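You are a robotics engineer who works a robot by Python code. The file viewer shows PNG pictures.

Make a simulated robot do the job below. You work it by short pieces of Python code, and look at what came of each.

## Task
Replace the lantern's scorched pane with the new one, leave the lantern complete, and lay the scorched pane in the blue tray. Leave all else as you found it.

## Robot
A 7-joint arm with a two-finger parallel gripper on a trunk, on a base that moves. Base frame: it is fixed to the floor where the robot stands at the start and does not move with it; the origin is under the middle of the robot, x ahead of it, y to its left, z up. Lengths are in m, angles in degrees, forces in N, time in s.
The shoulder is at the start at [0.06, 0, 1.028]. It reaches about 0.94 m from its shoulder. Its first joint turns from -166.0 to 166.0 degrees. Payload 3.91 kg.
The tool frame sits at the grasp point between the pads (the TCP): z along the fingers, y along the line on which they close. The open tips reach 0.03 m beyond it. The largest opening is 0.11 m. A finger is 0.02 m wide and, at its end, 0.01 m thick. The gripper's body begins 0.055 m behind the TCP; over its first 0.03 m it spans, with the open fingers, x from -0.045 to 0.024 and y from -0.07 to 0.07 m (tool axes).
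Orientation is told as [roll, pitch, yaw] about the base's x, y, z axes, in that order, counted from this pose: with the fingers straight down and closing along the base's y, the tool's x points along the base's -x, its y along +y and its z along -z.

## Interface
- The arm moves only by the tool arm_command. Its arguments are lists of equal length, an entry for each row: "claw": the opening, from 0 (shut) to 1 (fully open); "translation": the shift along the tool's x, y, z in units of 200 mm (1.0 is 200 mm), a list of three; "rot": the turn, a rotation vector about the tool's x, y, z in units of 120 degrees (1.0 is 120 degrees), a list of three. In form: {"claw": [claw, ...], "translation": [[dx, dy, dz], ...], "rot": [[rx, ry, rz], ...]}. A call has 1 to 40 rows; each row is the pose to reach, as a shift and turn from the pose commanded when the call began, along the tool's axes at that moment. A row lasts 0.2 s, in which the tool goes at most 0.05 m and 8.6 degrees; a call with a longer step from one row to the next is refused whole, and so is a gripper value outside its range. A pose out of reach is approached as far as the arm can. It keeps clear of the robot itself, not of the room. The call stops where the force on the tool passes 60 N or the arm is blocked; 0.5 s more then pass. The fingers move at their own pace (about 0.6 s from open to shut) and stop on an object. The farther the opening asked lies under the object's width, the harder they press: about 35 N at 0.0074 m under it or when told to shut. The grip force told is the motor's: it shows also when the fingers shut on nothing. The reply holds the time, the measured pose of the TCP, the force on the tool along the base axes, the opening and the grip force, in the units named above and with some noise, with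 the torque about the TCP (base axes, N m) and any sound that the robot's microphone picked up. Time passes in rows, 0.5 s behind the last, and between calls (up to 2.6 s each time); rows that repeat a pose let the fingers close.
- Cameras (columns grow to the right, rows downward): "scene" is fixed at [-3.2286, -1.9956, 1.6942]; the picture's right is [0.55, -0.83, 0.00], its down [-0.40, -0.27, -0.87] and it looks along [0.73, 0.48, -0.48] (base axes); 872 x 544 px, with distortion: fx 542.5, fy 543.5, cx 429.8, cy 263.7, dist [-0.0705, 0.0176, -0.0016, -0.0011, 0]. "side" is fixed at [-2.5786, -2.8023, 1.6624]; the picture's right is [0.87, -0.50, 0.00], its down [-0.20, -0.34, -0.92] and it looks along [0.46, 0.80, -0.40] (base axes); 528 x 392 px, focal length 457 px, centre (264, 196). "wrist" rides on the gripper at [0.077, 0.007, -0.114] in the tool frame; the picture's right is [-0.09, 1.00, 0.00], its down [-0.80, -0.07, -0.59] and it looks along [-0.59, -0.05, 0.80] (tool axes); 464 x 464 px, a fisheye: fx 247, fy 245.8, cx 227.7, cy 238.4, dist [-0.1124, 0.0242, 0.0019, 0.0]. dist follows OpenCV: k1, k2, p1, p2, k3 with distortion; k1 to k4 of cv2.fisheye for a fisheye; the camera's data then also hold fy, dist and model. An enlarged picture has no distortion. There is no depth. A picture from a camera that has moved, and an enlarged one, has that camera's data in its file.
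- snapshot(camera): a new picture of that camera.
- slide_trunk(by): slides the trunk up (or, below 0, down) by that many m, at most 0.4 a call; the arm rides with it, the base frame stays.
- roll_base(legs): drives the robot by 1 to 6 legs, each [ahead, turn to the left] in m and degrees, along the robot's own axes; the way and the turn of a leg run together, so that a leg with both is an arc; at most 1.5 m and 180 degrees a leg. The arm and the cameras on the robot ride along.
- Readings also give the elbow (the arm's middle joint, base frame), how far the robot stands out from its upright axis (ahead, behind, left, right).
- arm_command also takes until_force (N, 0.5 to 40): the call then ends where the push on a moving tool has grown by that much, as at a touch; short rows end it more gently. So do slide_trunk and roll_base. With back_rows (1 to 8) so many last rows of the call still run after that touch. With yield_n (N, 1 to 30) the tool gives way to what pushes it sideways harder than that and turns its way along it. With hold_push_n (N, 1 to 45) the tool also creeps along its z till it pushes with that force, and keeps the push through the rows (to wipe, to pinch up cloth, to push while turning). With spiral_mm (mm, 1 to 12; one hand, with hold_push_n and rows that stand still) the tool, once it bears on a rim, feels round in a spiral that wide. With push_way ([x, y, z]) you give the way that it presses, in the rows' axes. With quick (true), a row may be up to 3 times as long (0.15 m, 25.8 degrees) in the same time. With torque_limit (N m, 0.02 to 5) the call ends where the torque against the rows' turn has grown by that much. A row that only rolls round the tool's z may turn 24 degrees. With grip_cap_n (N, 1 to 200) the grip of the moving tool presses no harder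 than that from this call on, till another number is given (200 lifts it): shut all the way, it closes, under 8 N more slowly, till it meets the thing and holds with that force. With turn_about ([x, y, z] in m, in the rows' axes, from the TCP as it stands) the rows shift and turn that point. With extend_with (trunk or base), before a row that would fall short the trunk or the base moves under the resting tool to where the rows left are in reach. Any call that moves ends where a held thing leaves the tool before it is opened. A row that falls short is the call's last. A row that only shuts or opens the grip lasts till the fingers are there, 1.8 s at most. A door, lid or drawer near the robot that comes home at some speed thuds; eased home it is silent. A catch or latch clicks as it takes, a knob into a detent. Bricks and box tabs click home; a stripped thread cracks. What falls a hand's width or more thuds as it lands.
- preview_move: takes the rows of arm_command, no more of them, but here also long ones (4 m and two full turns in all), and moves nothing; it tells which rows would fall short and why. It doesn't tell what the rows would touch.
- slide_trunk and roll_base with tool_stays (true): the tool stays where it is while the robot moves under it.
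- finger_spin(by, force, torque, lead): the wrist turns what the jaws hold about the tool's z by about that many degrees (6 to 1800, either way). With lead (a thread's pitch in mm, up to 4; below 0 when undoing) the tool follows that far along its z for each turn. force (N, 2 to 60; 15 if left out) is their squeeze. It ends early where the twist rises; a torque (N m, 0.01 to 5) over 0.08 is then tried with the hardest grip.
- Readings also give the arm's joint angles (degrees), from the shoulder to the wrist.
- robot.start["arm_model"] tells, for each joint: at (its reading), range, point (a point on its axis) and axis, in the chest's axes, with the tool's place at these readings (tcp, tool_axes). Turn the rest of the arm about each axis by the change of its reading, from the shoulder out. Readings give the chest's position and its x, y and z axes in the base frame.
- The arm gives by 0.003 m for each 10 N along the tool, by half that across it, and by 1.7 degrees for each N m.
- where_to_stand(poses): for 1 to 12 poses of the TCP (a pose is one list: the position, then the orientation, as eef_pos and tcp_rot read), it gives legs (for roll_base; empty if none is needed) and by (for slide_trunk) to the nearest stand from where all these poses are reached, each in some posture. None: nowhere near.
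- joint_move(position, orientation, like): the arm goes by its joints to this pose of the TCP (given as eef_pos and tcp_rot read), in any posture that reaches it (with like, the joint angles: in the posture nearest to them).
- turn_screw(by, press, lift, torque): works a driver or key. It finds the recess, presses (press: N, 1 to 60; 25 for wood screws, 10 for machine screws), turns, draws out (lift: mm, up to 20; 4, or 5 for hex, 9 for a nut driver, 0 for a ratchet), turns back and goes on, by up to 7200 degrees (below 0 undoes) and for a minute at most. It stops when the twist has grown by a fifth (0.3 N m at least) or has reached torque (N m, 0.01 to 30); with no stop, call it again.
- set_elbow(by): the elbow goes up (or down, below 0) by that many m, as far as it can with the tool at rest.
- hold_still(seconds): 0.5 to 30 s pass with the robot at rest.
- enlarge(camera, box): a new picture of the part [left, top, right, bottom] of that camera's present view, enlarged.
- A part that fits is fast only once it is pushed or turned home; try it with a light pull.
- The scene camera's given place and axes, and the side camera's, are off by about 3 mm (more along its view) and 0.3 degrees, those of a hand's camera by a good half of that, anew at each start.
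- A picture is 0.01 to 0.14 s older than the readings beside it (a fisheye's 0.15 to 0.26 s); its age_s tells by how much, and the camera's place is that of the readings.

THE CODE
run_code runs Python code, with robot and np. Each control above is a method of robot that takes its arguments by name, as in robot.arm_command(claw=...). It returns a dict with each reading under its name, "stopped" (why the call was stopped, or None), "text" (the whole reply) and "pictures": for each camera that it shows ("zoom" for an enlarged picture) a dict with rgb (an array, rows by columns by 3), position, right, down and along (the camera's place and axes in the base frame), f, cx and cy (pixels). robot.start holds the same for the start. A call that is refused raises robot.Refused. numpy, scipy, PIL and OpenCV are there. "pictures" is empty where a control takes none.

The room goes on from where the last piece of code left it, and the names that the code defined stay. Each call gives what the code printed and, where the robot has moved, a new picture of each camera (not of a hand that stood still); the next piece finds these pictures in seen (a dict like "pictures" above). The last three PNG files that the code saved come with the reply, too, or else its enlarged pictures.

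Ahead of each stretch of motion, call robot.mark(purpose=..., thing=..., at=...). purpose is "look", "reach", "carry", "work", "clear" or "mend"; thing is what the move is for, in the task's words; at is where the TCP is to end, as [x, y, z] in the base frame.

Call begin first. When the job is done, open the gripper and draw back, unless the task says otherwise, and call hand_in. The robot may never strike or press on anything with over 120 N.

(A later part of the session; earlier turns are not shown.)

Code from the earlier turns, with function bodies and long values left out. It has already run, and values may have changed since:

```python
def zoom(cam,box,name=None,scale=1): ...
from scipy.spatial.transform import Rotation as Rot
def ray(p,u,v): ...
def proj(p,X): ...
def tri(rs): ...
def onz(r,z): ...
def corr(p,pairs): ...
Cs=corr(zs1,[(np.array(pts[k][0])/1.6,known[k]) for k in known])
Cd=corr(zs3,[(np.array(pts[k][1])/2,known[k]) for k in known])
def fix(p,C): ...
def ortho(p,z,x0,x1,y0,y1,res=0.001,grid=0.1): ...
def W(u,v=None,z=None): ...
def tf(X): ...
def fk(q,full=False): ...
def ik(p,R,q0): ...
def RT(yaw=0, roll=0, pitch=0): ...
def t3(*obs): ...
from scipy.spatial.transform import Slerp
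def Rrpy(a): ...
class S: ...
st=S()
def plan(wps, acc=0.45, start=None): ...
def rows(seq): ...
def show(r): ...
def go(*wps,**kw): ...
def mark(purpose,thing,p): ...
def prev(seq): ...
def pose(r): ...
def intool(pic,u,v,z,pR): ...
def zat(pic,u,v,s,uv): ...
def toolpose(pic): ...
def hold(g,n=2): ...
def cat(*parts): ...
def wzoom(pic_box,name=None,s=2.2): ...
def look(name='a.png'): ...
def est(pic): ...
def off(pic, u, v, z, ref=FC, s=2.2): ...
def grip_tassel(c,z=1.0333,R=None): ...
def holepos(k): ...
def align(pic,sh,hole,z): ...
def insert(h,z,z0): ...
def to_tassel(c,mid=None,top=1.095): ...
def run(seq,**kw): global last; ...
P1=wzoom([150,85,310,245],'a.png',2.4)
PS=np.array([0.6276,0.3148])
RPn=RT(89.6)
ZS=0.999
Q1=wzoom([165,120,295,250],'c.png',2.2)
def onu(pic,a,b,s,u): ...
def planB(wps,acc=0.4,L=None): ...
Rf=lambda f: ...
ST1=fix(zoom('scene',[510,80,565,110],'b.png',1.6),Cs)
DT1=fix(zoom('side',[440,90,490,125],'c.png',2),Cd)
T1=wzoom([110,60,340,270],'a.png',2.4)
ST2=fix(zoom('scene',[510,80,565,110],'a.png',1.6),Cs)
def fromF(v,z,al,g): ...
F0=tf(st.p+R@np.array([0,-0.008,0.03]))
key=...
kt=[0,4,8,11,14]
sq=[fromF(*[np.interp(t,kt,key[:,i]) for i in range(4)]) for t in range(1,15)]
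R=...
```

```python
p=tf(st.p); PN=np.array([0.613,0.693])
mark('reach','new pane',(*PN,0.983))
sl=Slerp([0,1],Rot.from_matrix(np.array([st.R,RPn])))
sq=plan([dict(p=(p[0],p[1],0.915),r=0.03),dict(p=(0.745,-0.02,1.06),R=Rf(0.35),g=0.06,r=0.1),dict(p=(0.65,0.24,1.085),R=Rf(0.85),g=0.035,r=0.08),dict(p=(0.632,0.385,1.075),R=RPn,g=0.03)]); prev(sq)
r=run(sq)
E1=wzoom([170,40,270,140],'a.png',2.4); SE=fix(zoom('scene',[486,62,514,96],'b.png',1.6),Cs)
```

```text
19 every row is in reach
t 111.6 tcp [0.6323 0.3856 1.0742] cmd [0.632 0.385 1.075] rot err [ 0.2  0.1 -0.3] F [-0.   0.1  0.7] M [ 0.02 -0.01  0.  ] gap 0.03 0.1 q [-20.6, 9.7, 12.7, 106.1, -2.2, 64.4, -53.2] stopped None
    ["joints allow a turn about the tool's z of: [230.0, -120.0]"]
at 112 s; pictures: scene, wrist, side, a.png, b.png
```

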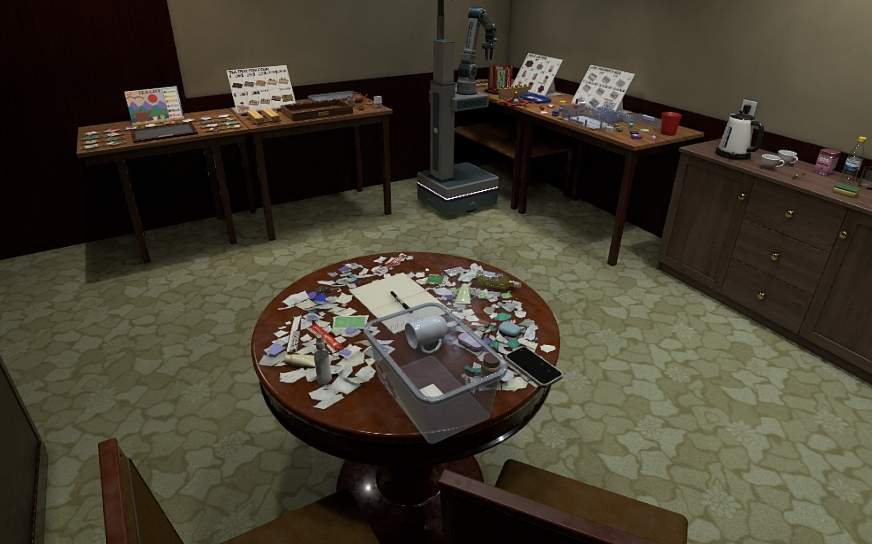

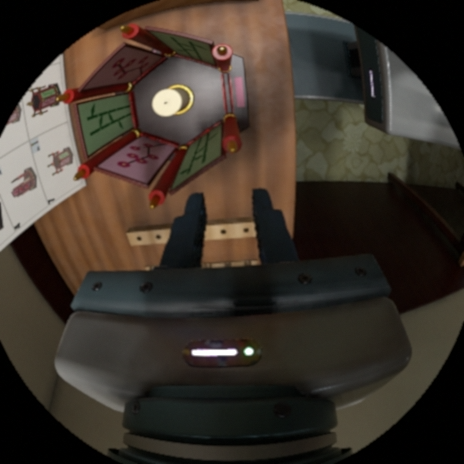

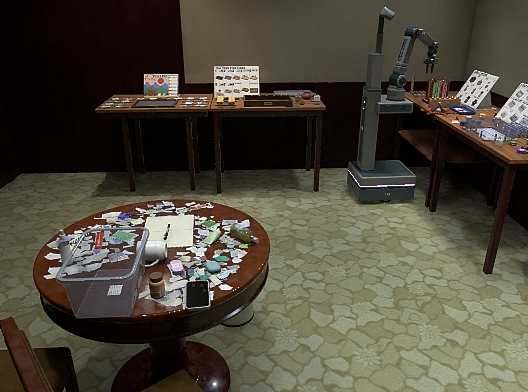

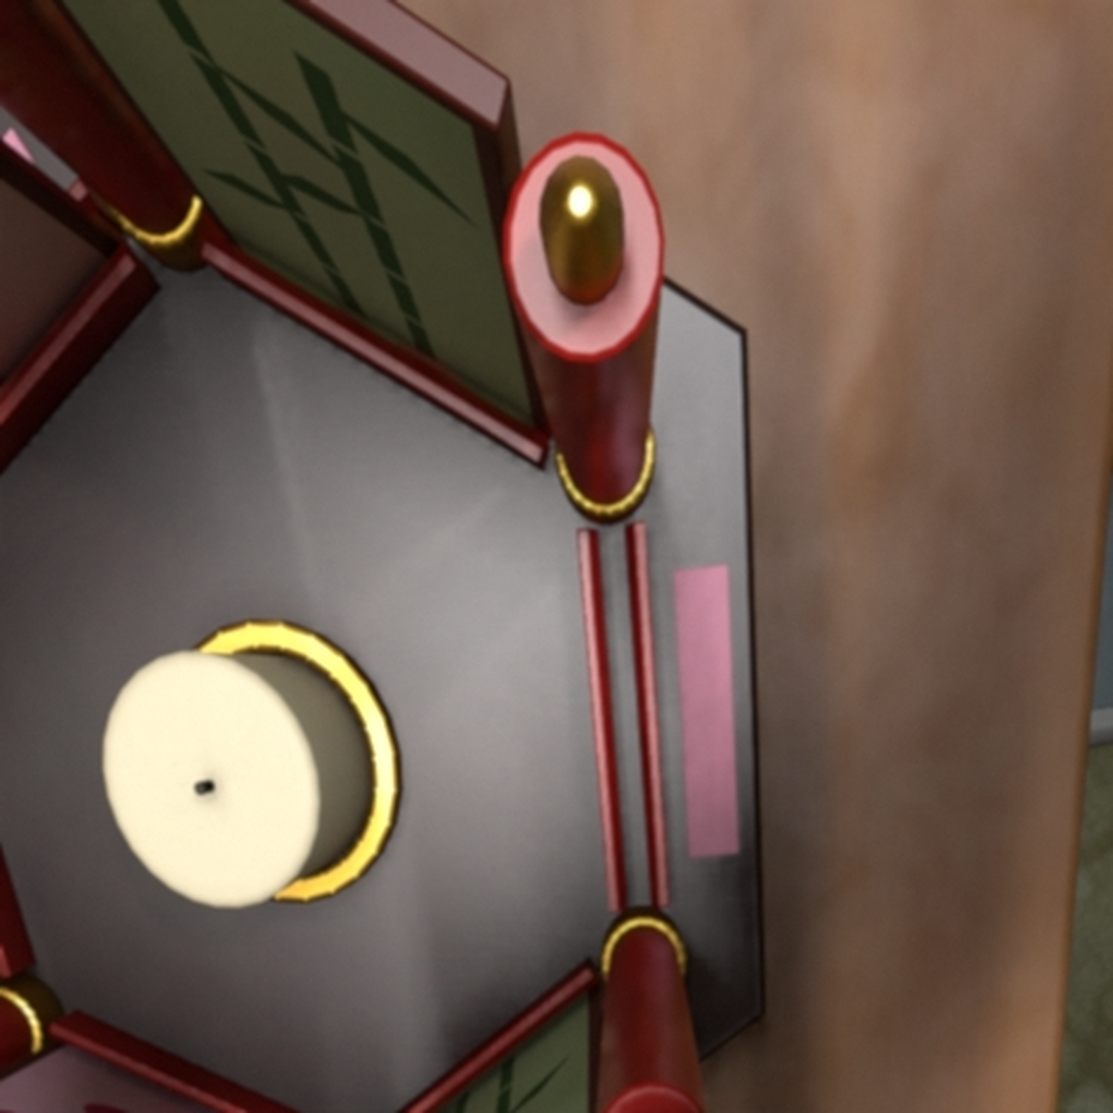

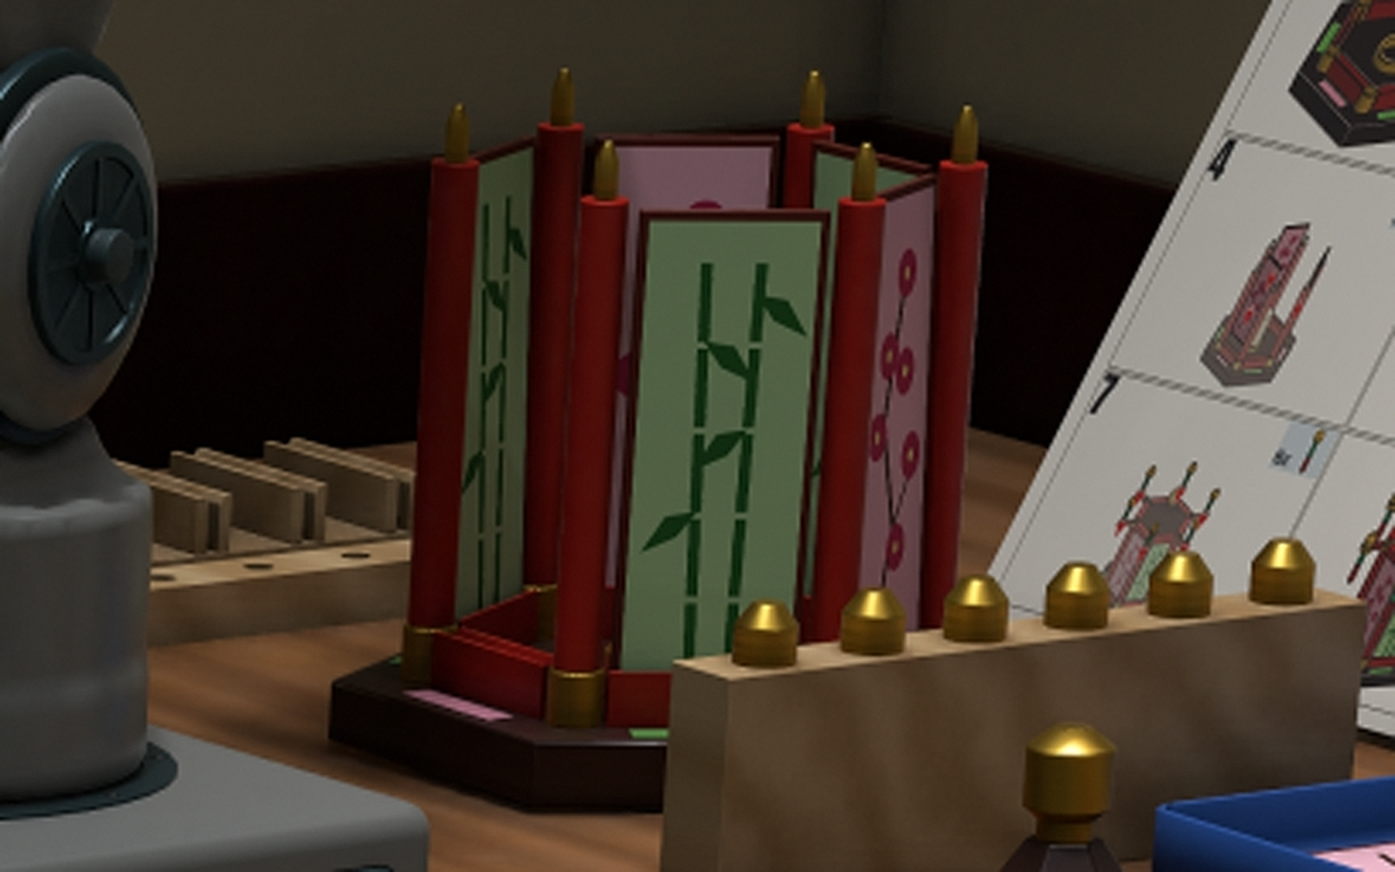

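```python
for n,a in[('in0',(588,531)),('out0',(635,524)),('in1',(616,908)),('out1',(659,905)),('gap0',(599,531)),('gap0b',(625,527))]: print(n,tf(onz(ray(E1,a[0]/2.4,a[1]/2.4),0.841)))
print(tf(toolpose(E1)[0]))
r=go(dict(p=(*PN,1.06),r=0.035),dict(p=(*PN,1.028),v=0.12))
N1=wzoom([160,95,305,240],'a.png',2.4); SN=fix(zoom('scene',[470,62,498,92],'b.png',1.6),Cs); DN=fix(zoom('side',[412,68,440,100],'c.png',2),Cd)
```

```text
in0 [0.6302 0.2823 0.841 ]
out0 [0.6212 0.2821 0.841 ]
in1 [0.6314 0.3451 0.841 ]
out1 [0.622  0.3454 0.841 ]
gap0 [0.6281 0.2825 0.841 ]
gap0b [0.6231 0.2824 0.841 ]
[0.6335 0.383  1.0748]
t 114.2 tcp [0.613  0.6926 1.0285] cmd [0.613 0.693 1.028] rot err [0.  0.2 0. ] F [-0.4  0.1 -0.3] M [ 0.04 -0.   -0.02] gap 0.03 0.0 q [-49.5, 45.5, 14.1, 57.4, -10.1, 78.2, -26.1] stopped None
    ["joints allow a turn about the tool's z of: [220.0, -160.0]"]
at 114 s; pictures: scene, wrist, side, a.png, b.png, c.png
```

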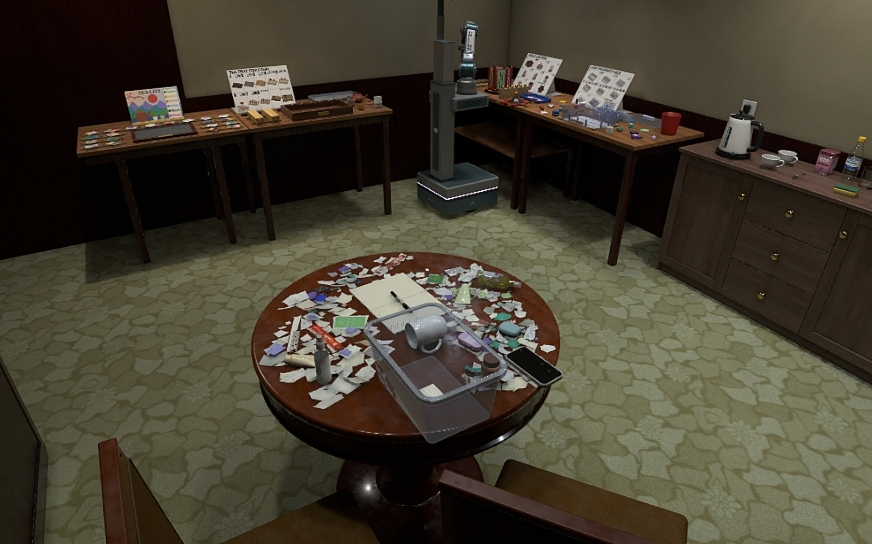

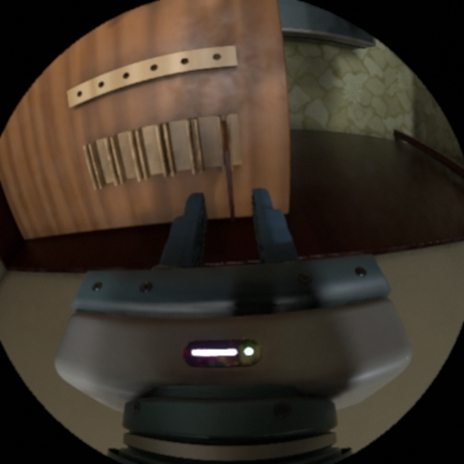

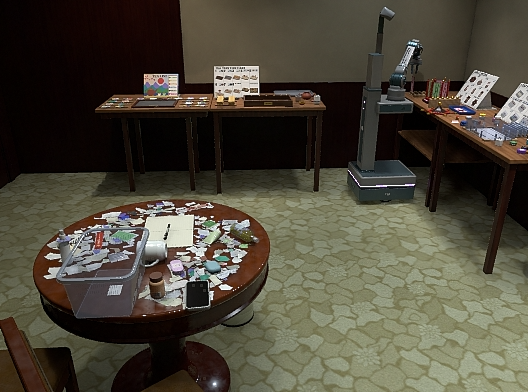

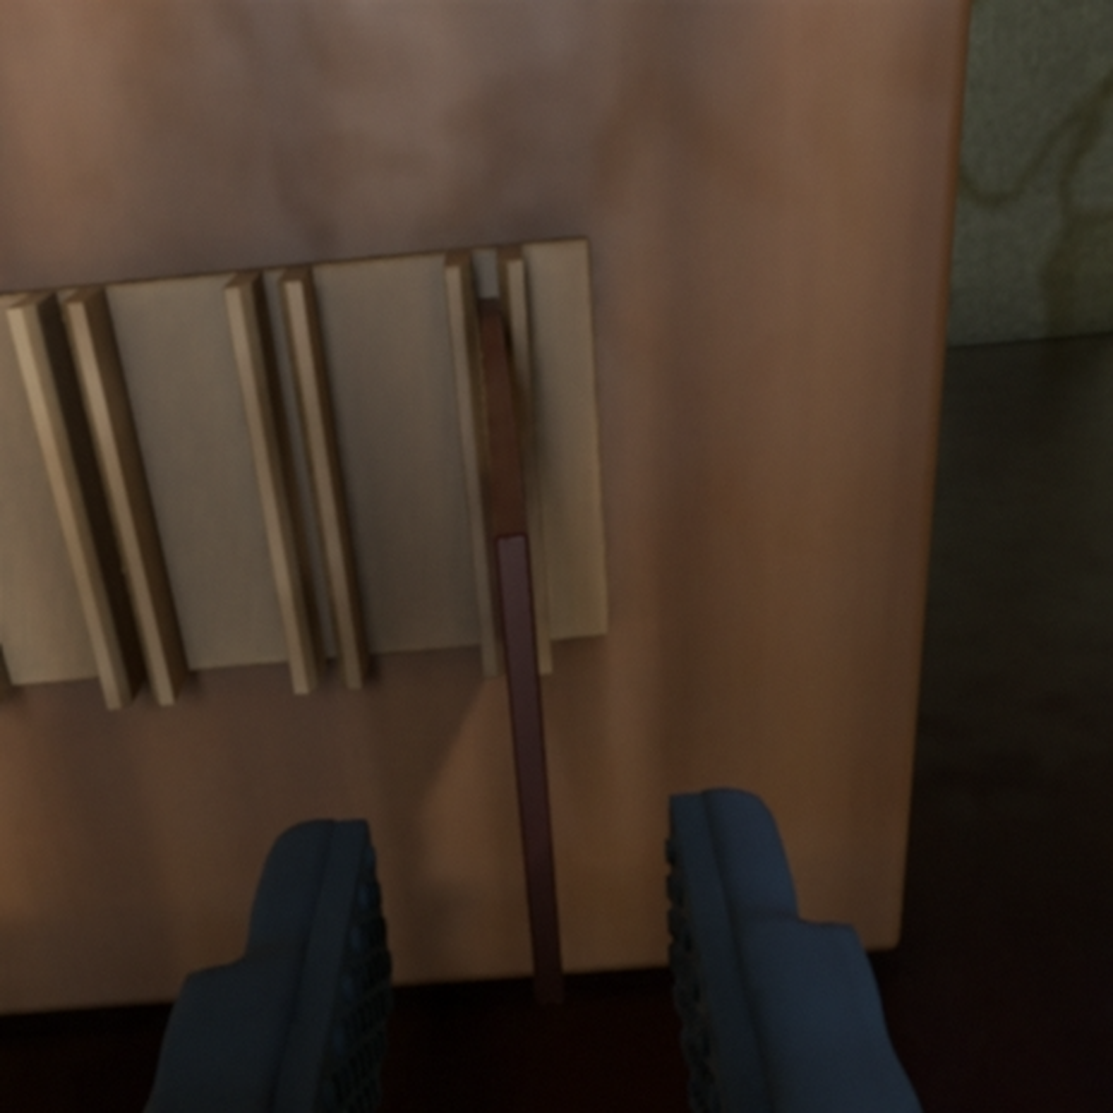

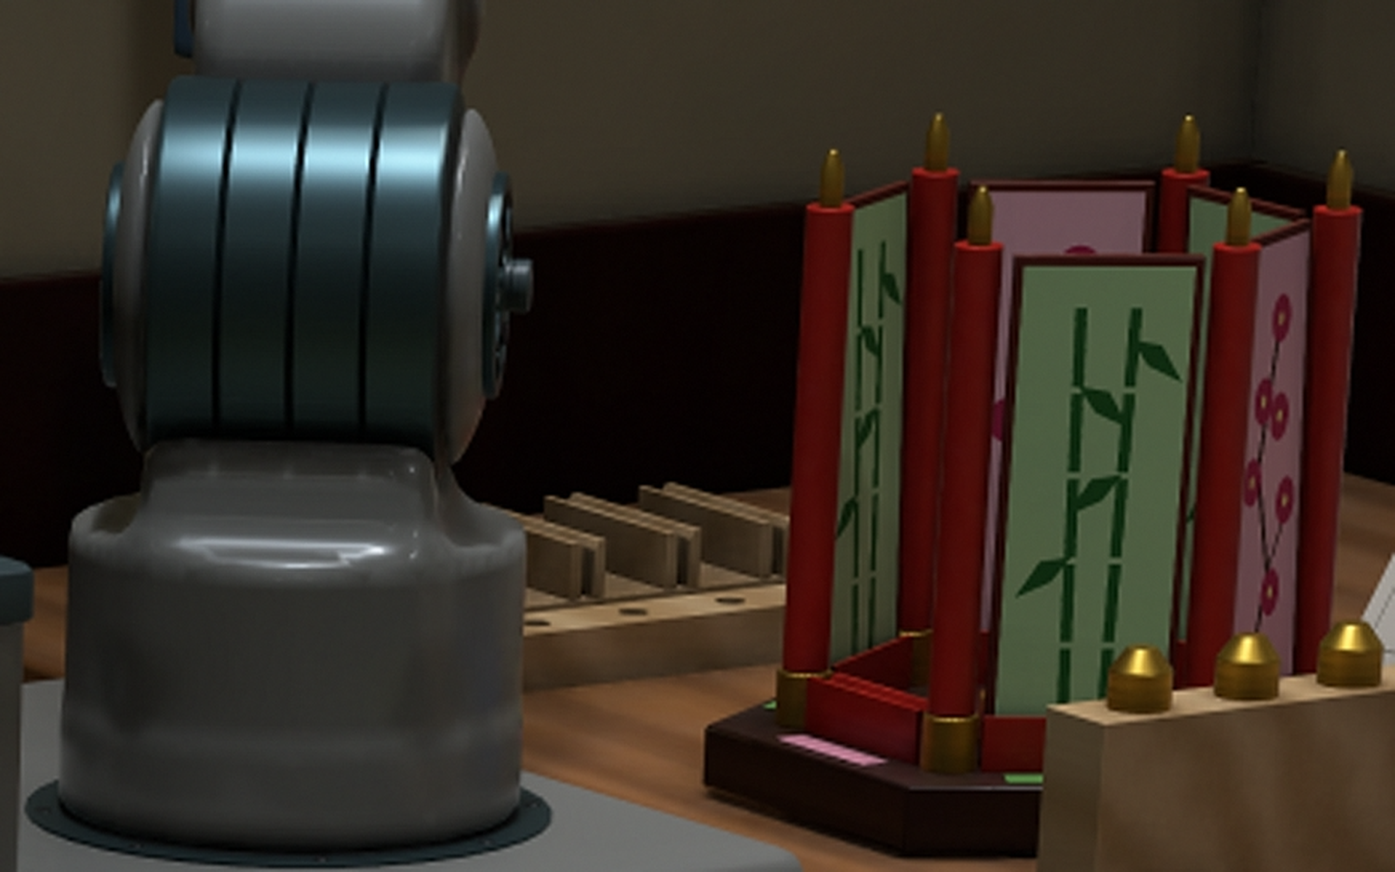

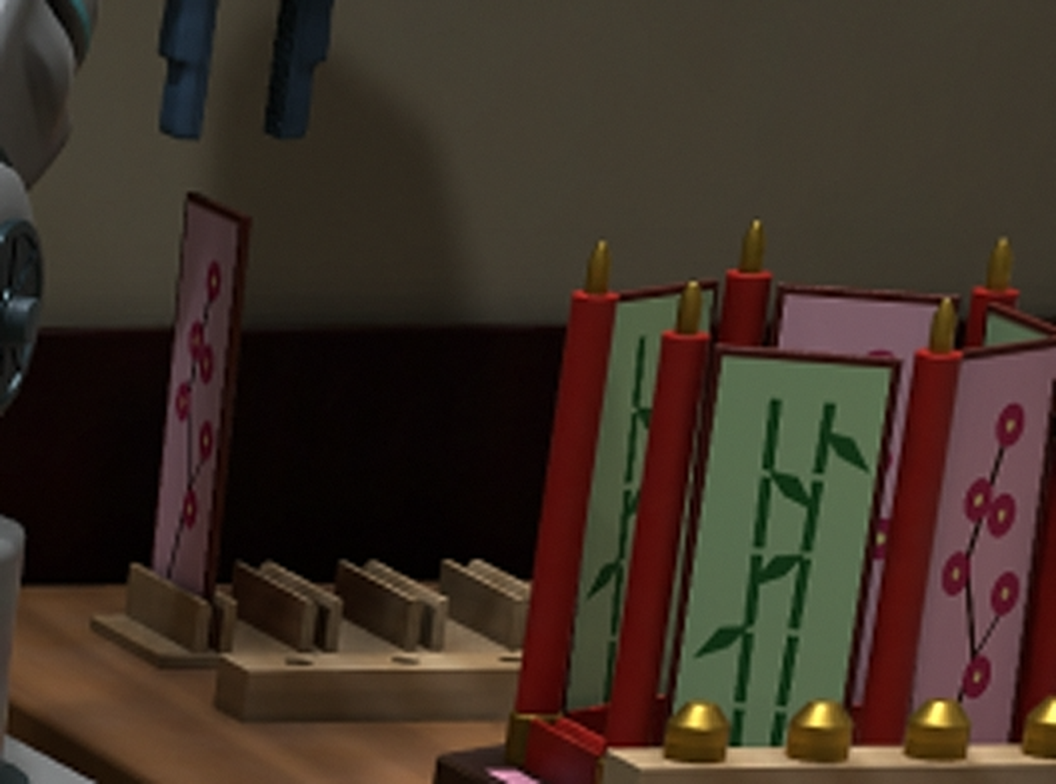

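```python
tp=toolpose(N1); print(tf(tp[0]),np.degrees(tf(Rot.from_matrix(tp[1]@RT(90).T).as_rotvec())))
for zt in(0.055,0.057,0.059): print(zt,intool(N1,511/2.4,535/2.4,zt,tp),intool(N1,548/2.4,1003/2.4,zt,tp),'bottom',intool(N1,490/2.4,301/2.4,zt+0.164,tp))
for zt in(0.055,0.057): print('old',zt,intool(P1,568/2.4,570/2.4,zt,toolpose(P1)),intool(P1,594/2.4,990/2.4,zt,toolpose(P1)))
print('side: top',zat(DN,191,194,2,(0.613,0.725)),zat(DN,246,218,2,(0.613,0.662)),'tips',zat(DN,181,138,2,(0.593,0.684)),zat(DN,288,138,2,(0.633,0.684)))
print('old in grip',[intool(Q1,469/2.2,467/2.2,zt,toolpose(Q1)) for zt in(0.0087,0.0105)])
```

```text
[0.6149 0.6913 1.0275] [-0.0375  0.2353 -0.2553]
0.055 [0.0296 0.0023 0.055 ] [-0.0314  0.0017  0.055 ] bottom [ 0.0287 -0.0024  0.219 ]
0.057 [0.029  0.0022 0.057 ] [-0.0327  0.0016  0.057 ] bottom [ 0.0284 -0.0024  0.221 ]
0.059 [0.0284 0.0022 0.059 ] [-0.034   0.0016  0.059 ] bottom [ 0.0281 -0.0025  0.223 ]
old 0.055 [0.0302 0.0066 0.055 ] [-0.0321  0.0058  0.055 ]
old 0.057 [0.0296 0.0066 0.057 ] [-0.0334  0.0058  0.057 ]
side: top [0.6135 0.7248 0.9711] [0.6127 0.6621 0.9718] tips [0.5916 0.6845 0.9987] [0.6335 0.6838 0.9985]
old in grip [array([0.0308, 0.0012, 0.0087]), array([0.0301, 0.0012, 0.0105])]
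at 114 s; pictures: none, as the robot has not moved
```

```python
PN2=np.array([0.616,0.6943])
r=run(cat([dict(p=(*PN2,1.008),v=0.1,r=0.008),dict(p=(*PN2,0.9797),g=0.024,v=0.1)],('g',0.0003,3)))
N2=wzoom([165,120,295,250],'a.png',2.2)
assert 0.002<r['finger_gap']<0.005
mark('carry','new pane',(*PS,ZS))
sq=plan([dict(p=(*PN2,1.01),v=0.06,r=0),dict(p=(*PN2,1.04),r=0.03),dict(p=(0.624,0.45,1.215),r=0.07),dict(p=(*PS,1.215),r=0.028),dict(p=(*PS,1.178),v=0.1)]); prev(sq)
for p,R,g in sq: print(tf(p),end=' ')
```

```text
t 116.3 tcp [0.6168 0.6941 0.9798] cmd [0.616  0.6943 0.9797] rot err [ 0.1 -0.1  0.1] F [-0.   0.5  1.7] M [ 0.   -0.09 -0.03] gap 0.0029 34.9 q [-49.2, 47.6, 13.8, 61.3, -10.6, 72.1, -25.8] stopped None
    ['mean force: [0.66, -0.19, 1.43]', "joints allow a turn about the tool's z of: [220.0, -160.0]"]
18 every row is in reach
[0.616  0.6943 0.9871] [0.616  0.6943 0.9986] [0.616  0.6943 1.01  ] [0.616  0.6937 1.0297] [0.6167 0.6718 1.0561] [0.6178 0.6408 1.0783] [0.6188 0.6099 1.1005] [0.6198 0.5789 1.1227] [0.6208 0.5479 1.1448] [0.6218 0.517  1.167 ] [0.6228 0.4852 1.1881] [0.6239 0.4506 1.2037] [0.6249 0.4136 1.2127] [0.626  0.3757 1.215 ] [0.627  0.339  1.2149] [0.6275 0.3189 1.2043] [0.6276 0.3148 1.1862] [0.6276 0.3148 1.178 ]
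at 116 s; pictures: scene, wrist, side, a.png
```

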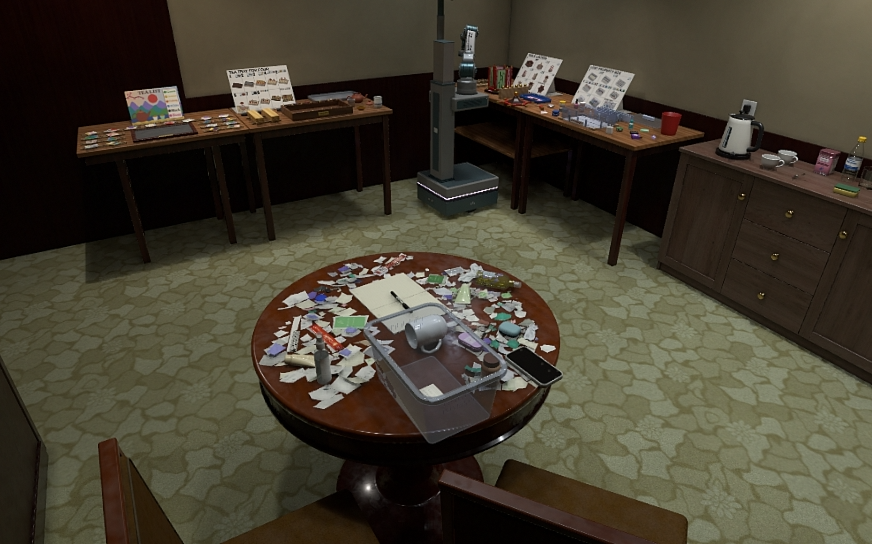

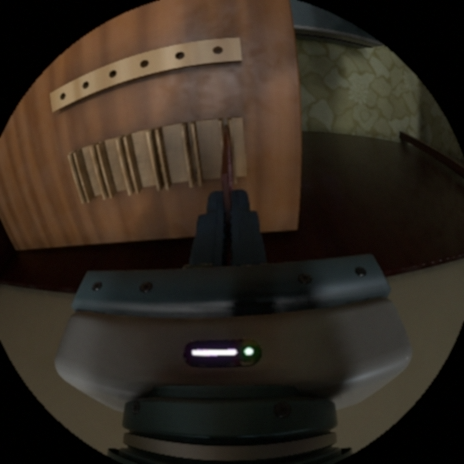

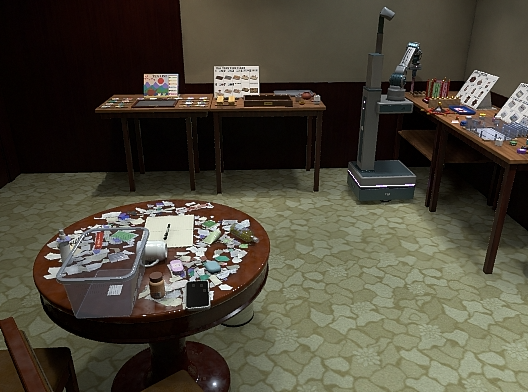

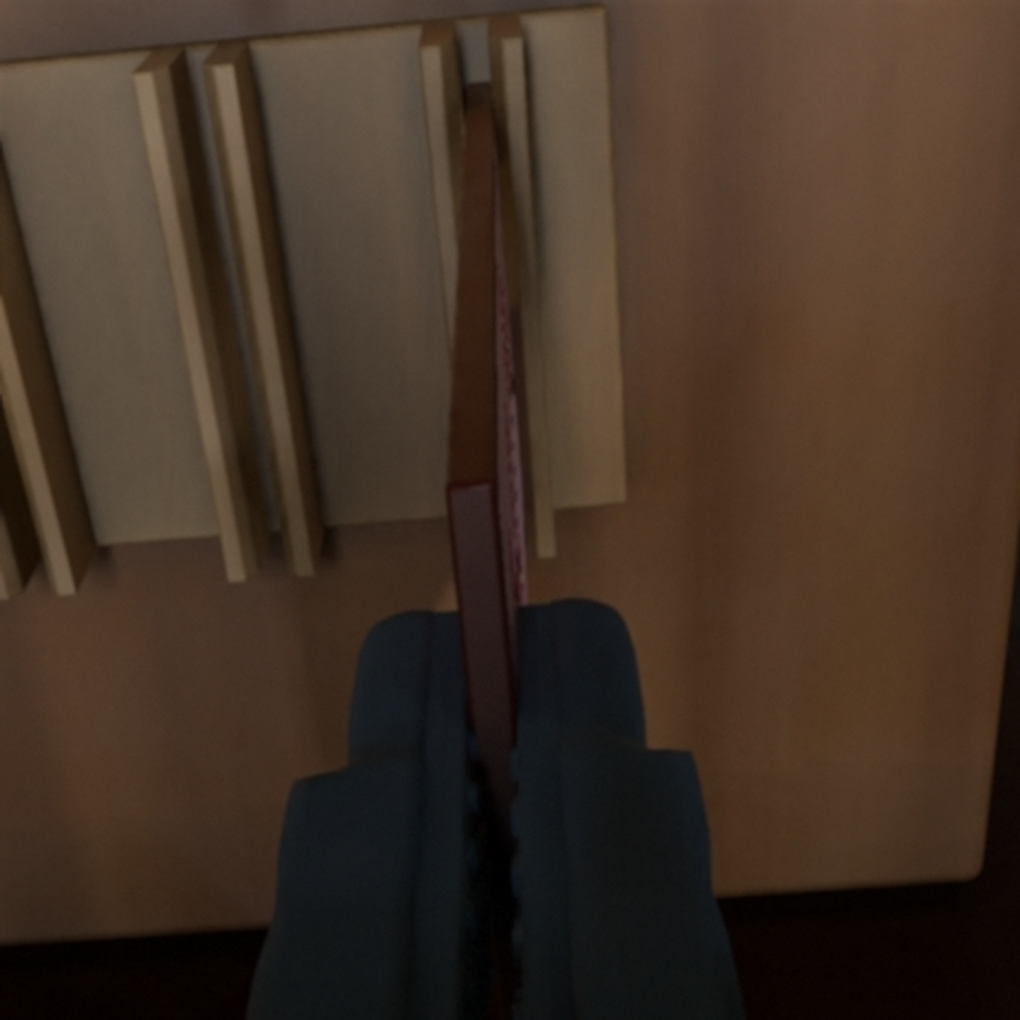

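```python
print(intool(N2,470/2.2,485/2.2,0.0087,toolpose(N2)),intool(N2,478/2.2,84/2.2,0.1725,toolpose(N2)))
PS2=PS+[0,-0.0008]
r=go(dict(p=(*PN2,1.01),v=0.06,r=0),dict(p=(*PN2,1.04),r=0.03),dict(p=(0.624,0.45,1.22),r=0.07),dict(p=(*PS2,1.22),r=0.028),dict(p=(*PS2,1.178),v=0.1))
N3=wzoom([180,80,280,200],'a.png',2.4); SN3=fix(zoom('scene',[486,52,514,92],'b.png',1.6),Cs); DN3=fix(zoom('side',[420,62,452,100],'c.png',2),Cd)
```

```text
[0.0294 0.0012 0.0087] [0.0299 0.0009 0.1725]
t 120.3 tcp [0.6292 0.3136 1.1772] cmd [0.6276 0.314  1.178 ] rot err [ 0.1 -0.   0. ] F [-0.3 -0.3 -0.2] M [-0.   -0.01 -0.03] gap 0.0029 34.8 q [-16.9, 0.4, 6.7, 99.7, 0.1, 80.0, -64.1] stopped None
    ["joints allow a turn about the tool's z of: [230.0, -100.0]"]
at 120 s; pictures: scene, wrist, side, a.png, b.png, c.png
```

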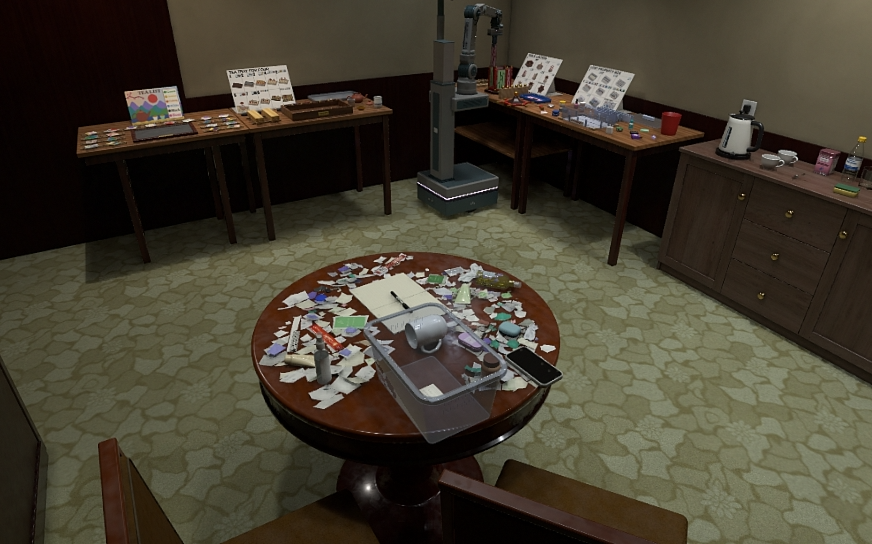

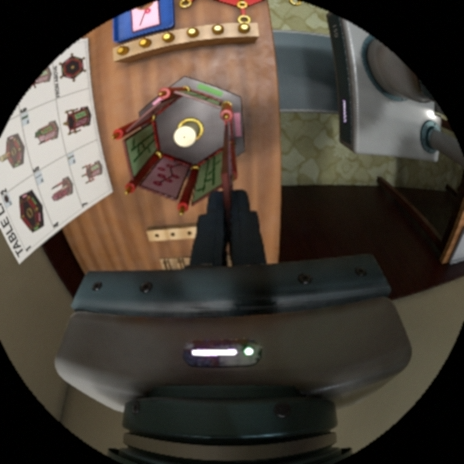

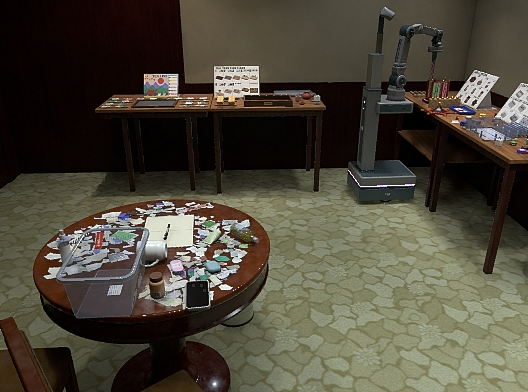

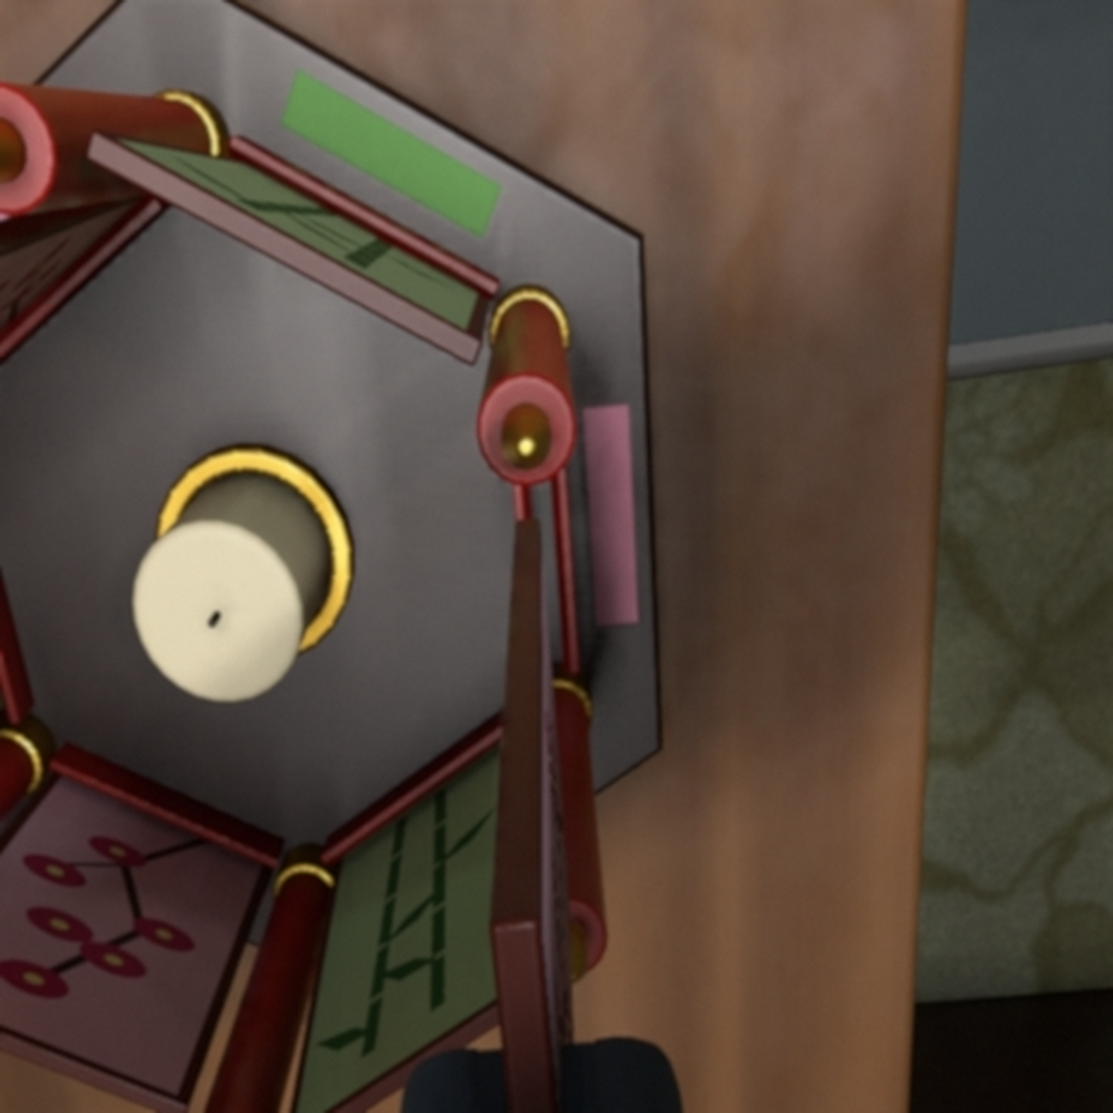

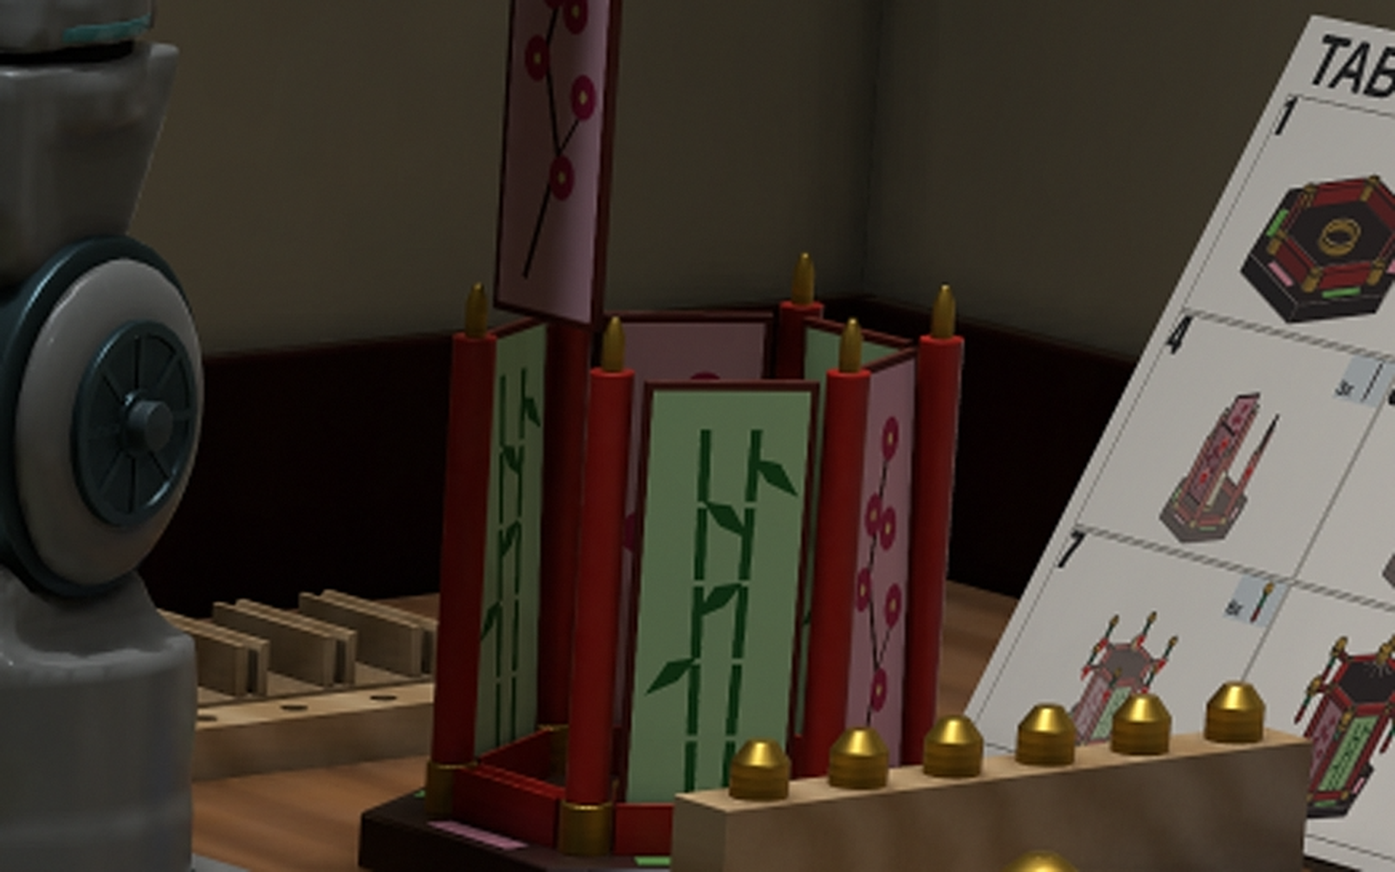

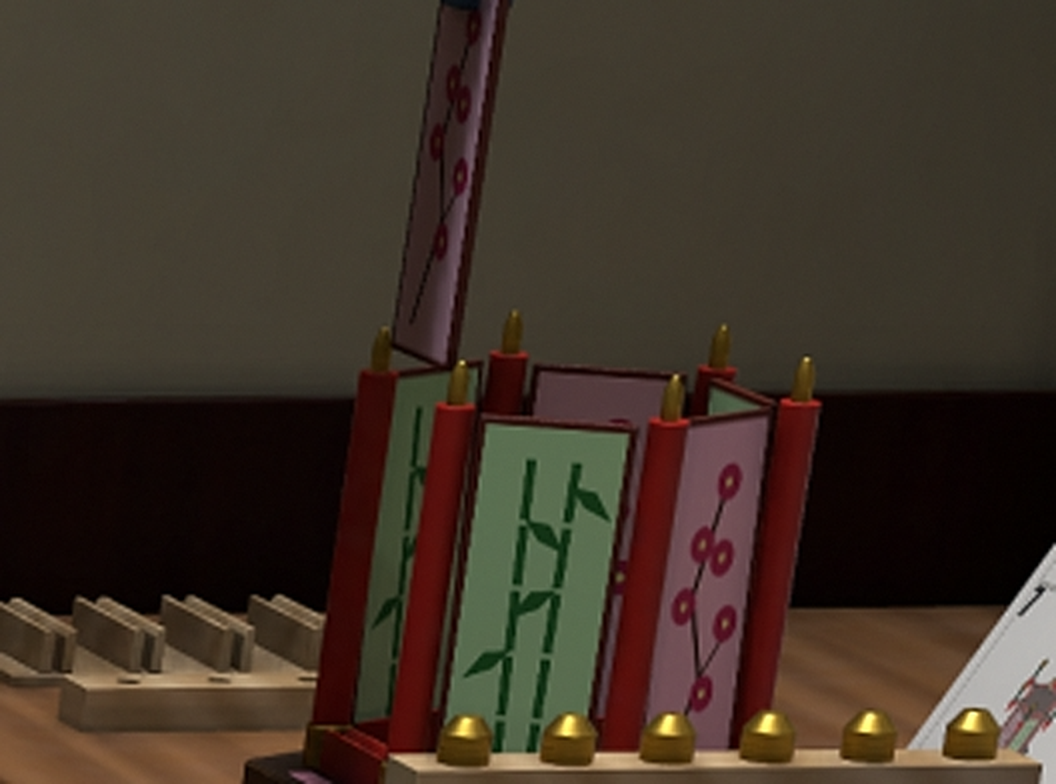

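```python
tp=toolpose(N3); print(tf(tp[0]),np.degrees(tf(Rot.from_matrix(tp[1]@RT(90).T).as_rotvec())))
zt=est(N3)[0][2]
print('scene bottom',onu(SN3,494,304,1.6,0.6262),onu(SN3,594,328,1.6,0.6262))
for n,a,z in[('pane bottom',(528,519),zt-0.1725),('pane top',(516,924),zt-0.0087),('post',(526,430),0.992),('tip',(526,446),1.011),('collar',(530,330),0.8415),('wall in',(521,500),0.841),('wall out',(562,500),0.841),('wall out',(571,670),0.841),('label',(611,514),0.8245)]:
    print(n,tf(onz(ray(N3,a[0]/2.4,a[1]/2.4),z)))
print('label in P1',tf(onz(ray(P1,609/2.4,493/2.4),0.8245)),'Q1',tf(onz(ray(Q1,593/2.2,222/2.2),0.8245)),'E1',tf(onz(ray(E1,706/2.4,718/2.4),0.8245)))
```

```text
[0.629  0.3132 1.1778] [-0.065   0.0804 -0.2257]
scene bottom [0.6262 0.3441 1.0055] [0.6262 0.2827 1.0057]
pane bottom [0.6269 0.2828 1.005 ]
pane top [0.6276 0.2839 1.1688]
post [0.6263 0.2723 0.992 ]
tip [0.6262 0.2721 1.011 ]
collar [0.6257 0.2705 0.8415]
wall in [0.6311 0.3051 0.841 ]
wall out [0.6213 0.306  0.841 ]
wall out [0.6222 0.345  0.841 ]
label [0.6092 0.3129 0.8245]
label in P1 [0.6103 0.3127 0.8245] Q1 [0.6114 0.3141 0.8245] E1 [0.6089 0.3138 0.8245]
at 120 s; pictures: none, as the robot has not moved
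```

```python
PB=intool(N3,528/2.4,519/2.4,0.1725,toolpose(N3)); print('pane bottom in tool',PB)
PS3=np.array([0.6270,0.3145])
r=go(dict(p=(*PS3,1.168),v=0.06,r=0.005),dict(p=(*PS3,1.021),v=0.1))
N4=wzoom([185,85,275,195],'a.png',2.4); SN4=fix(zoom('scene',[486,62,514,96],'b.png',1.6),Cs)
```

```text
pane bottom in tool [0.0303 0.0017 0.1725]
t 122.7 tcp [0.6264 0.3144 1.0205] cmd [0.627  0.3145 1.021 ] rot err [ 0.1 -0.   0. ] F [-0.1 -0.4 -0.9] M [ 0.01 -0.    0.  ] gap 0.0029 34.9 q [-17.1, 7.2, 7.3, 118.6, -0.9, 54.3, -62.8] stopped None
    ["joints allow a turn about the tool's z of: [240.0, -110.0]"]
at 123 s; pictures: scene, wrist, side, a.png, b.png
```

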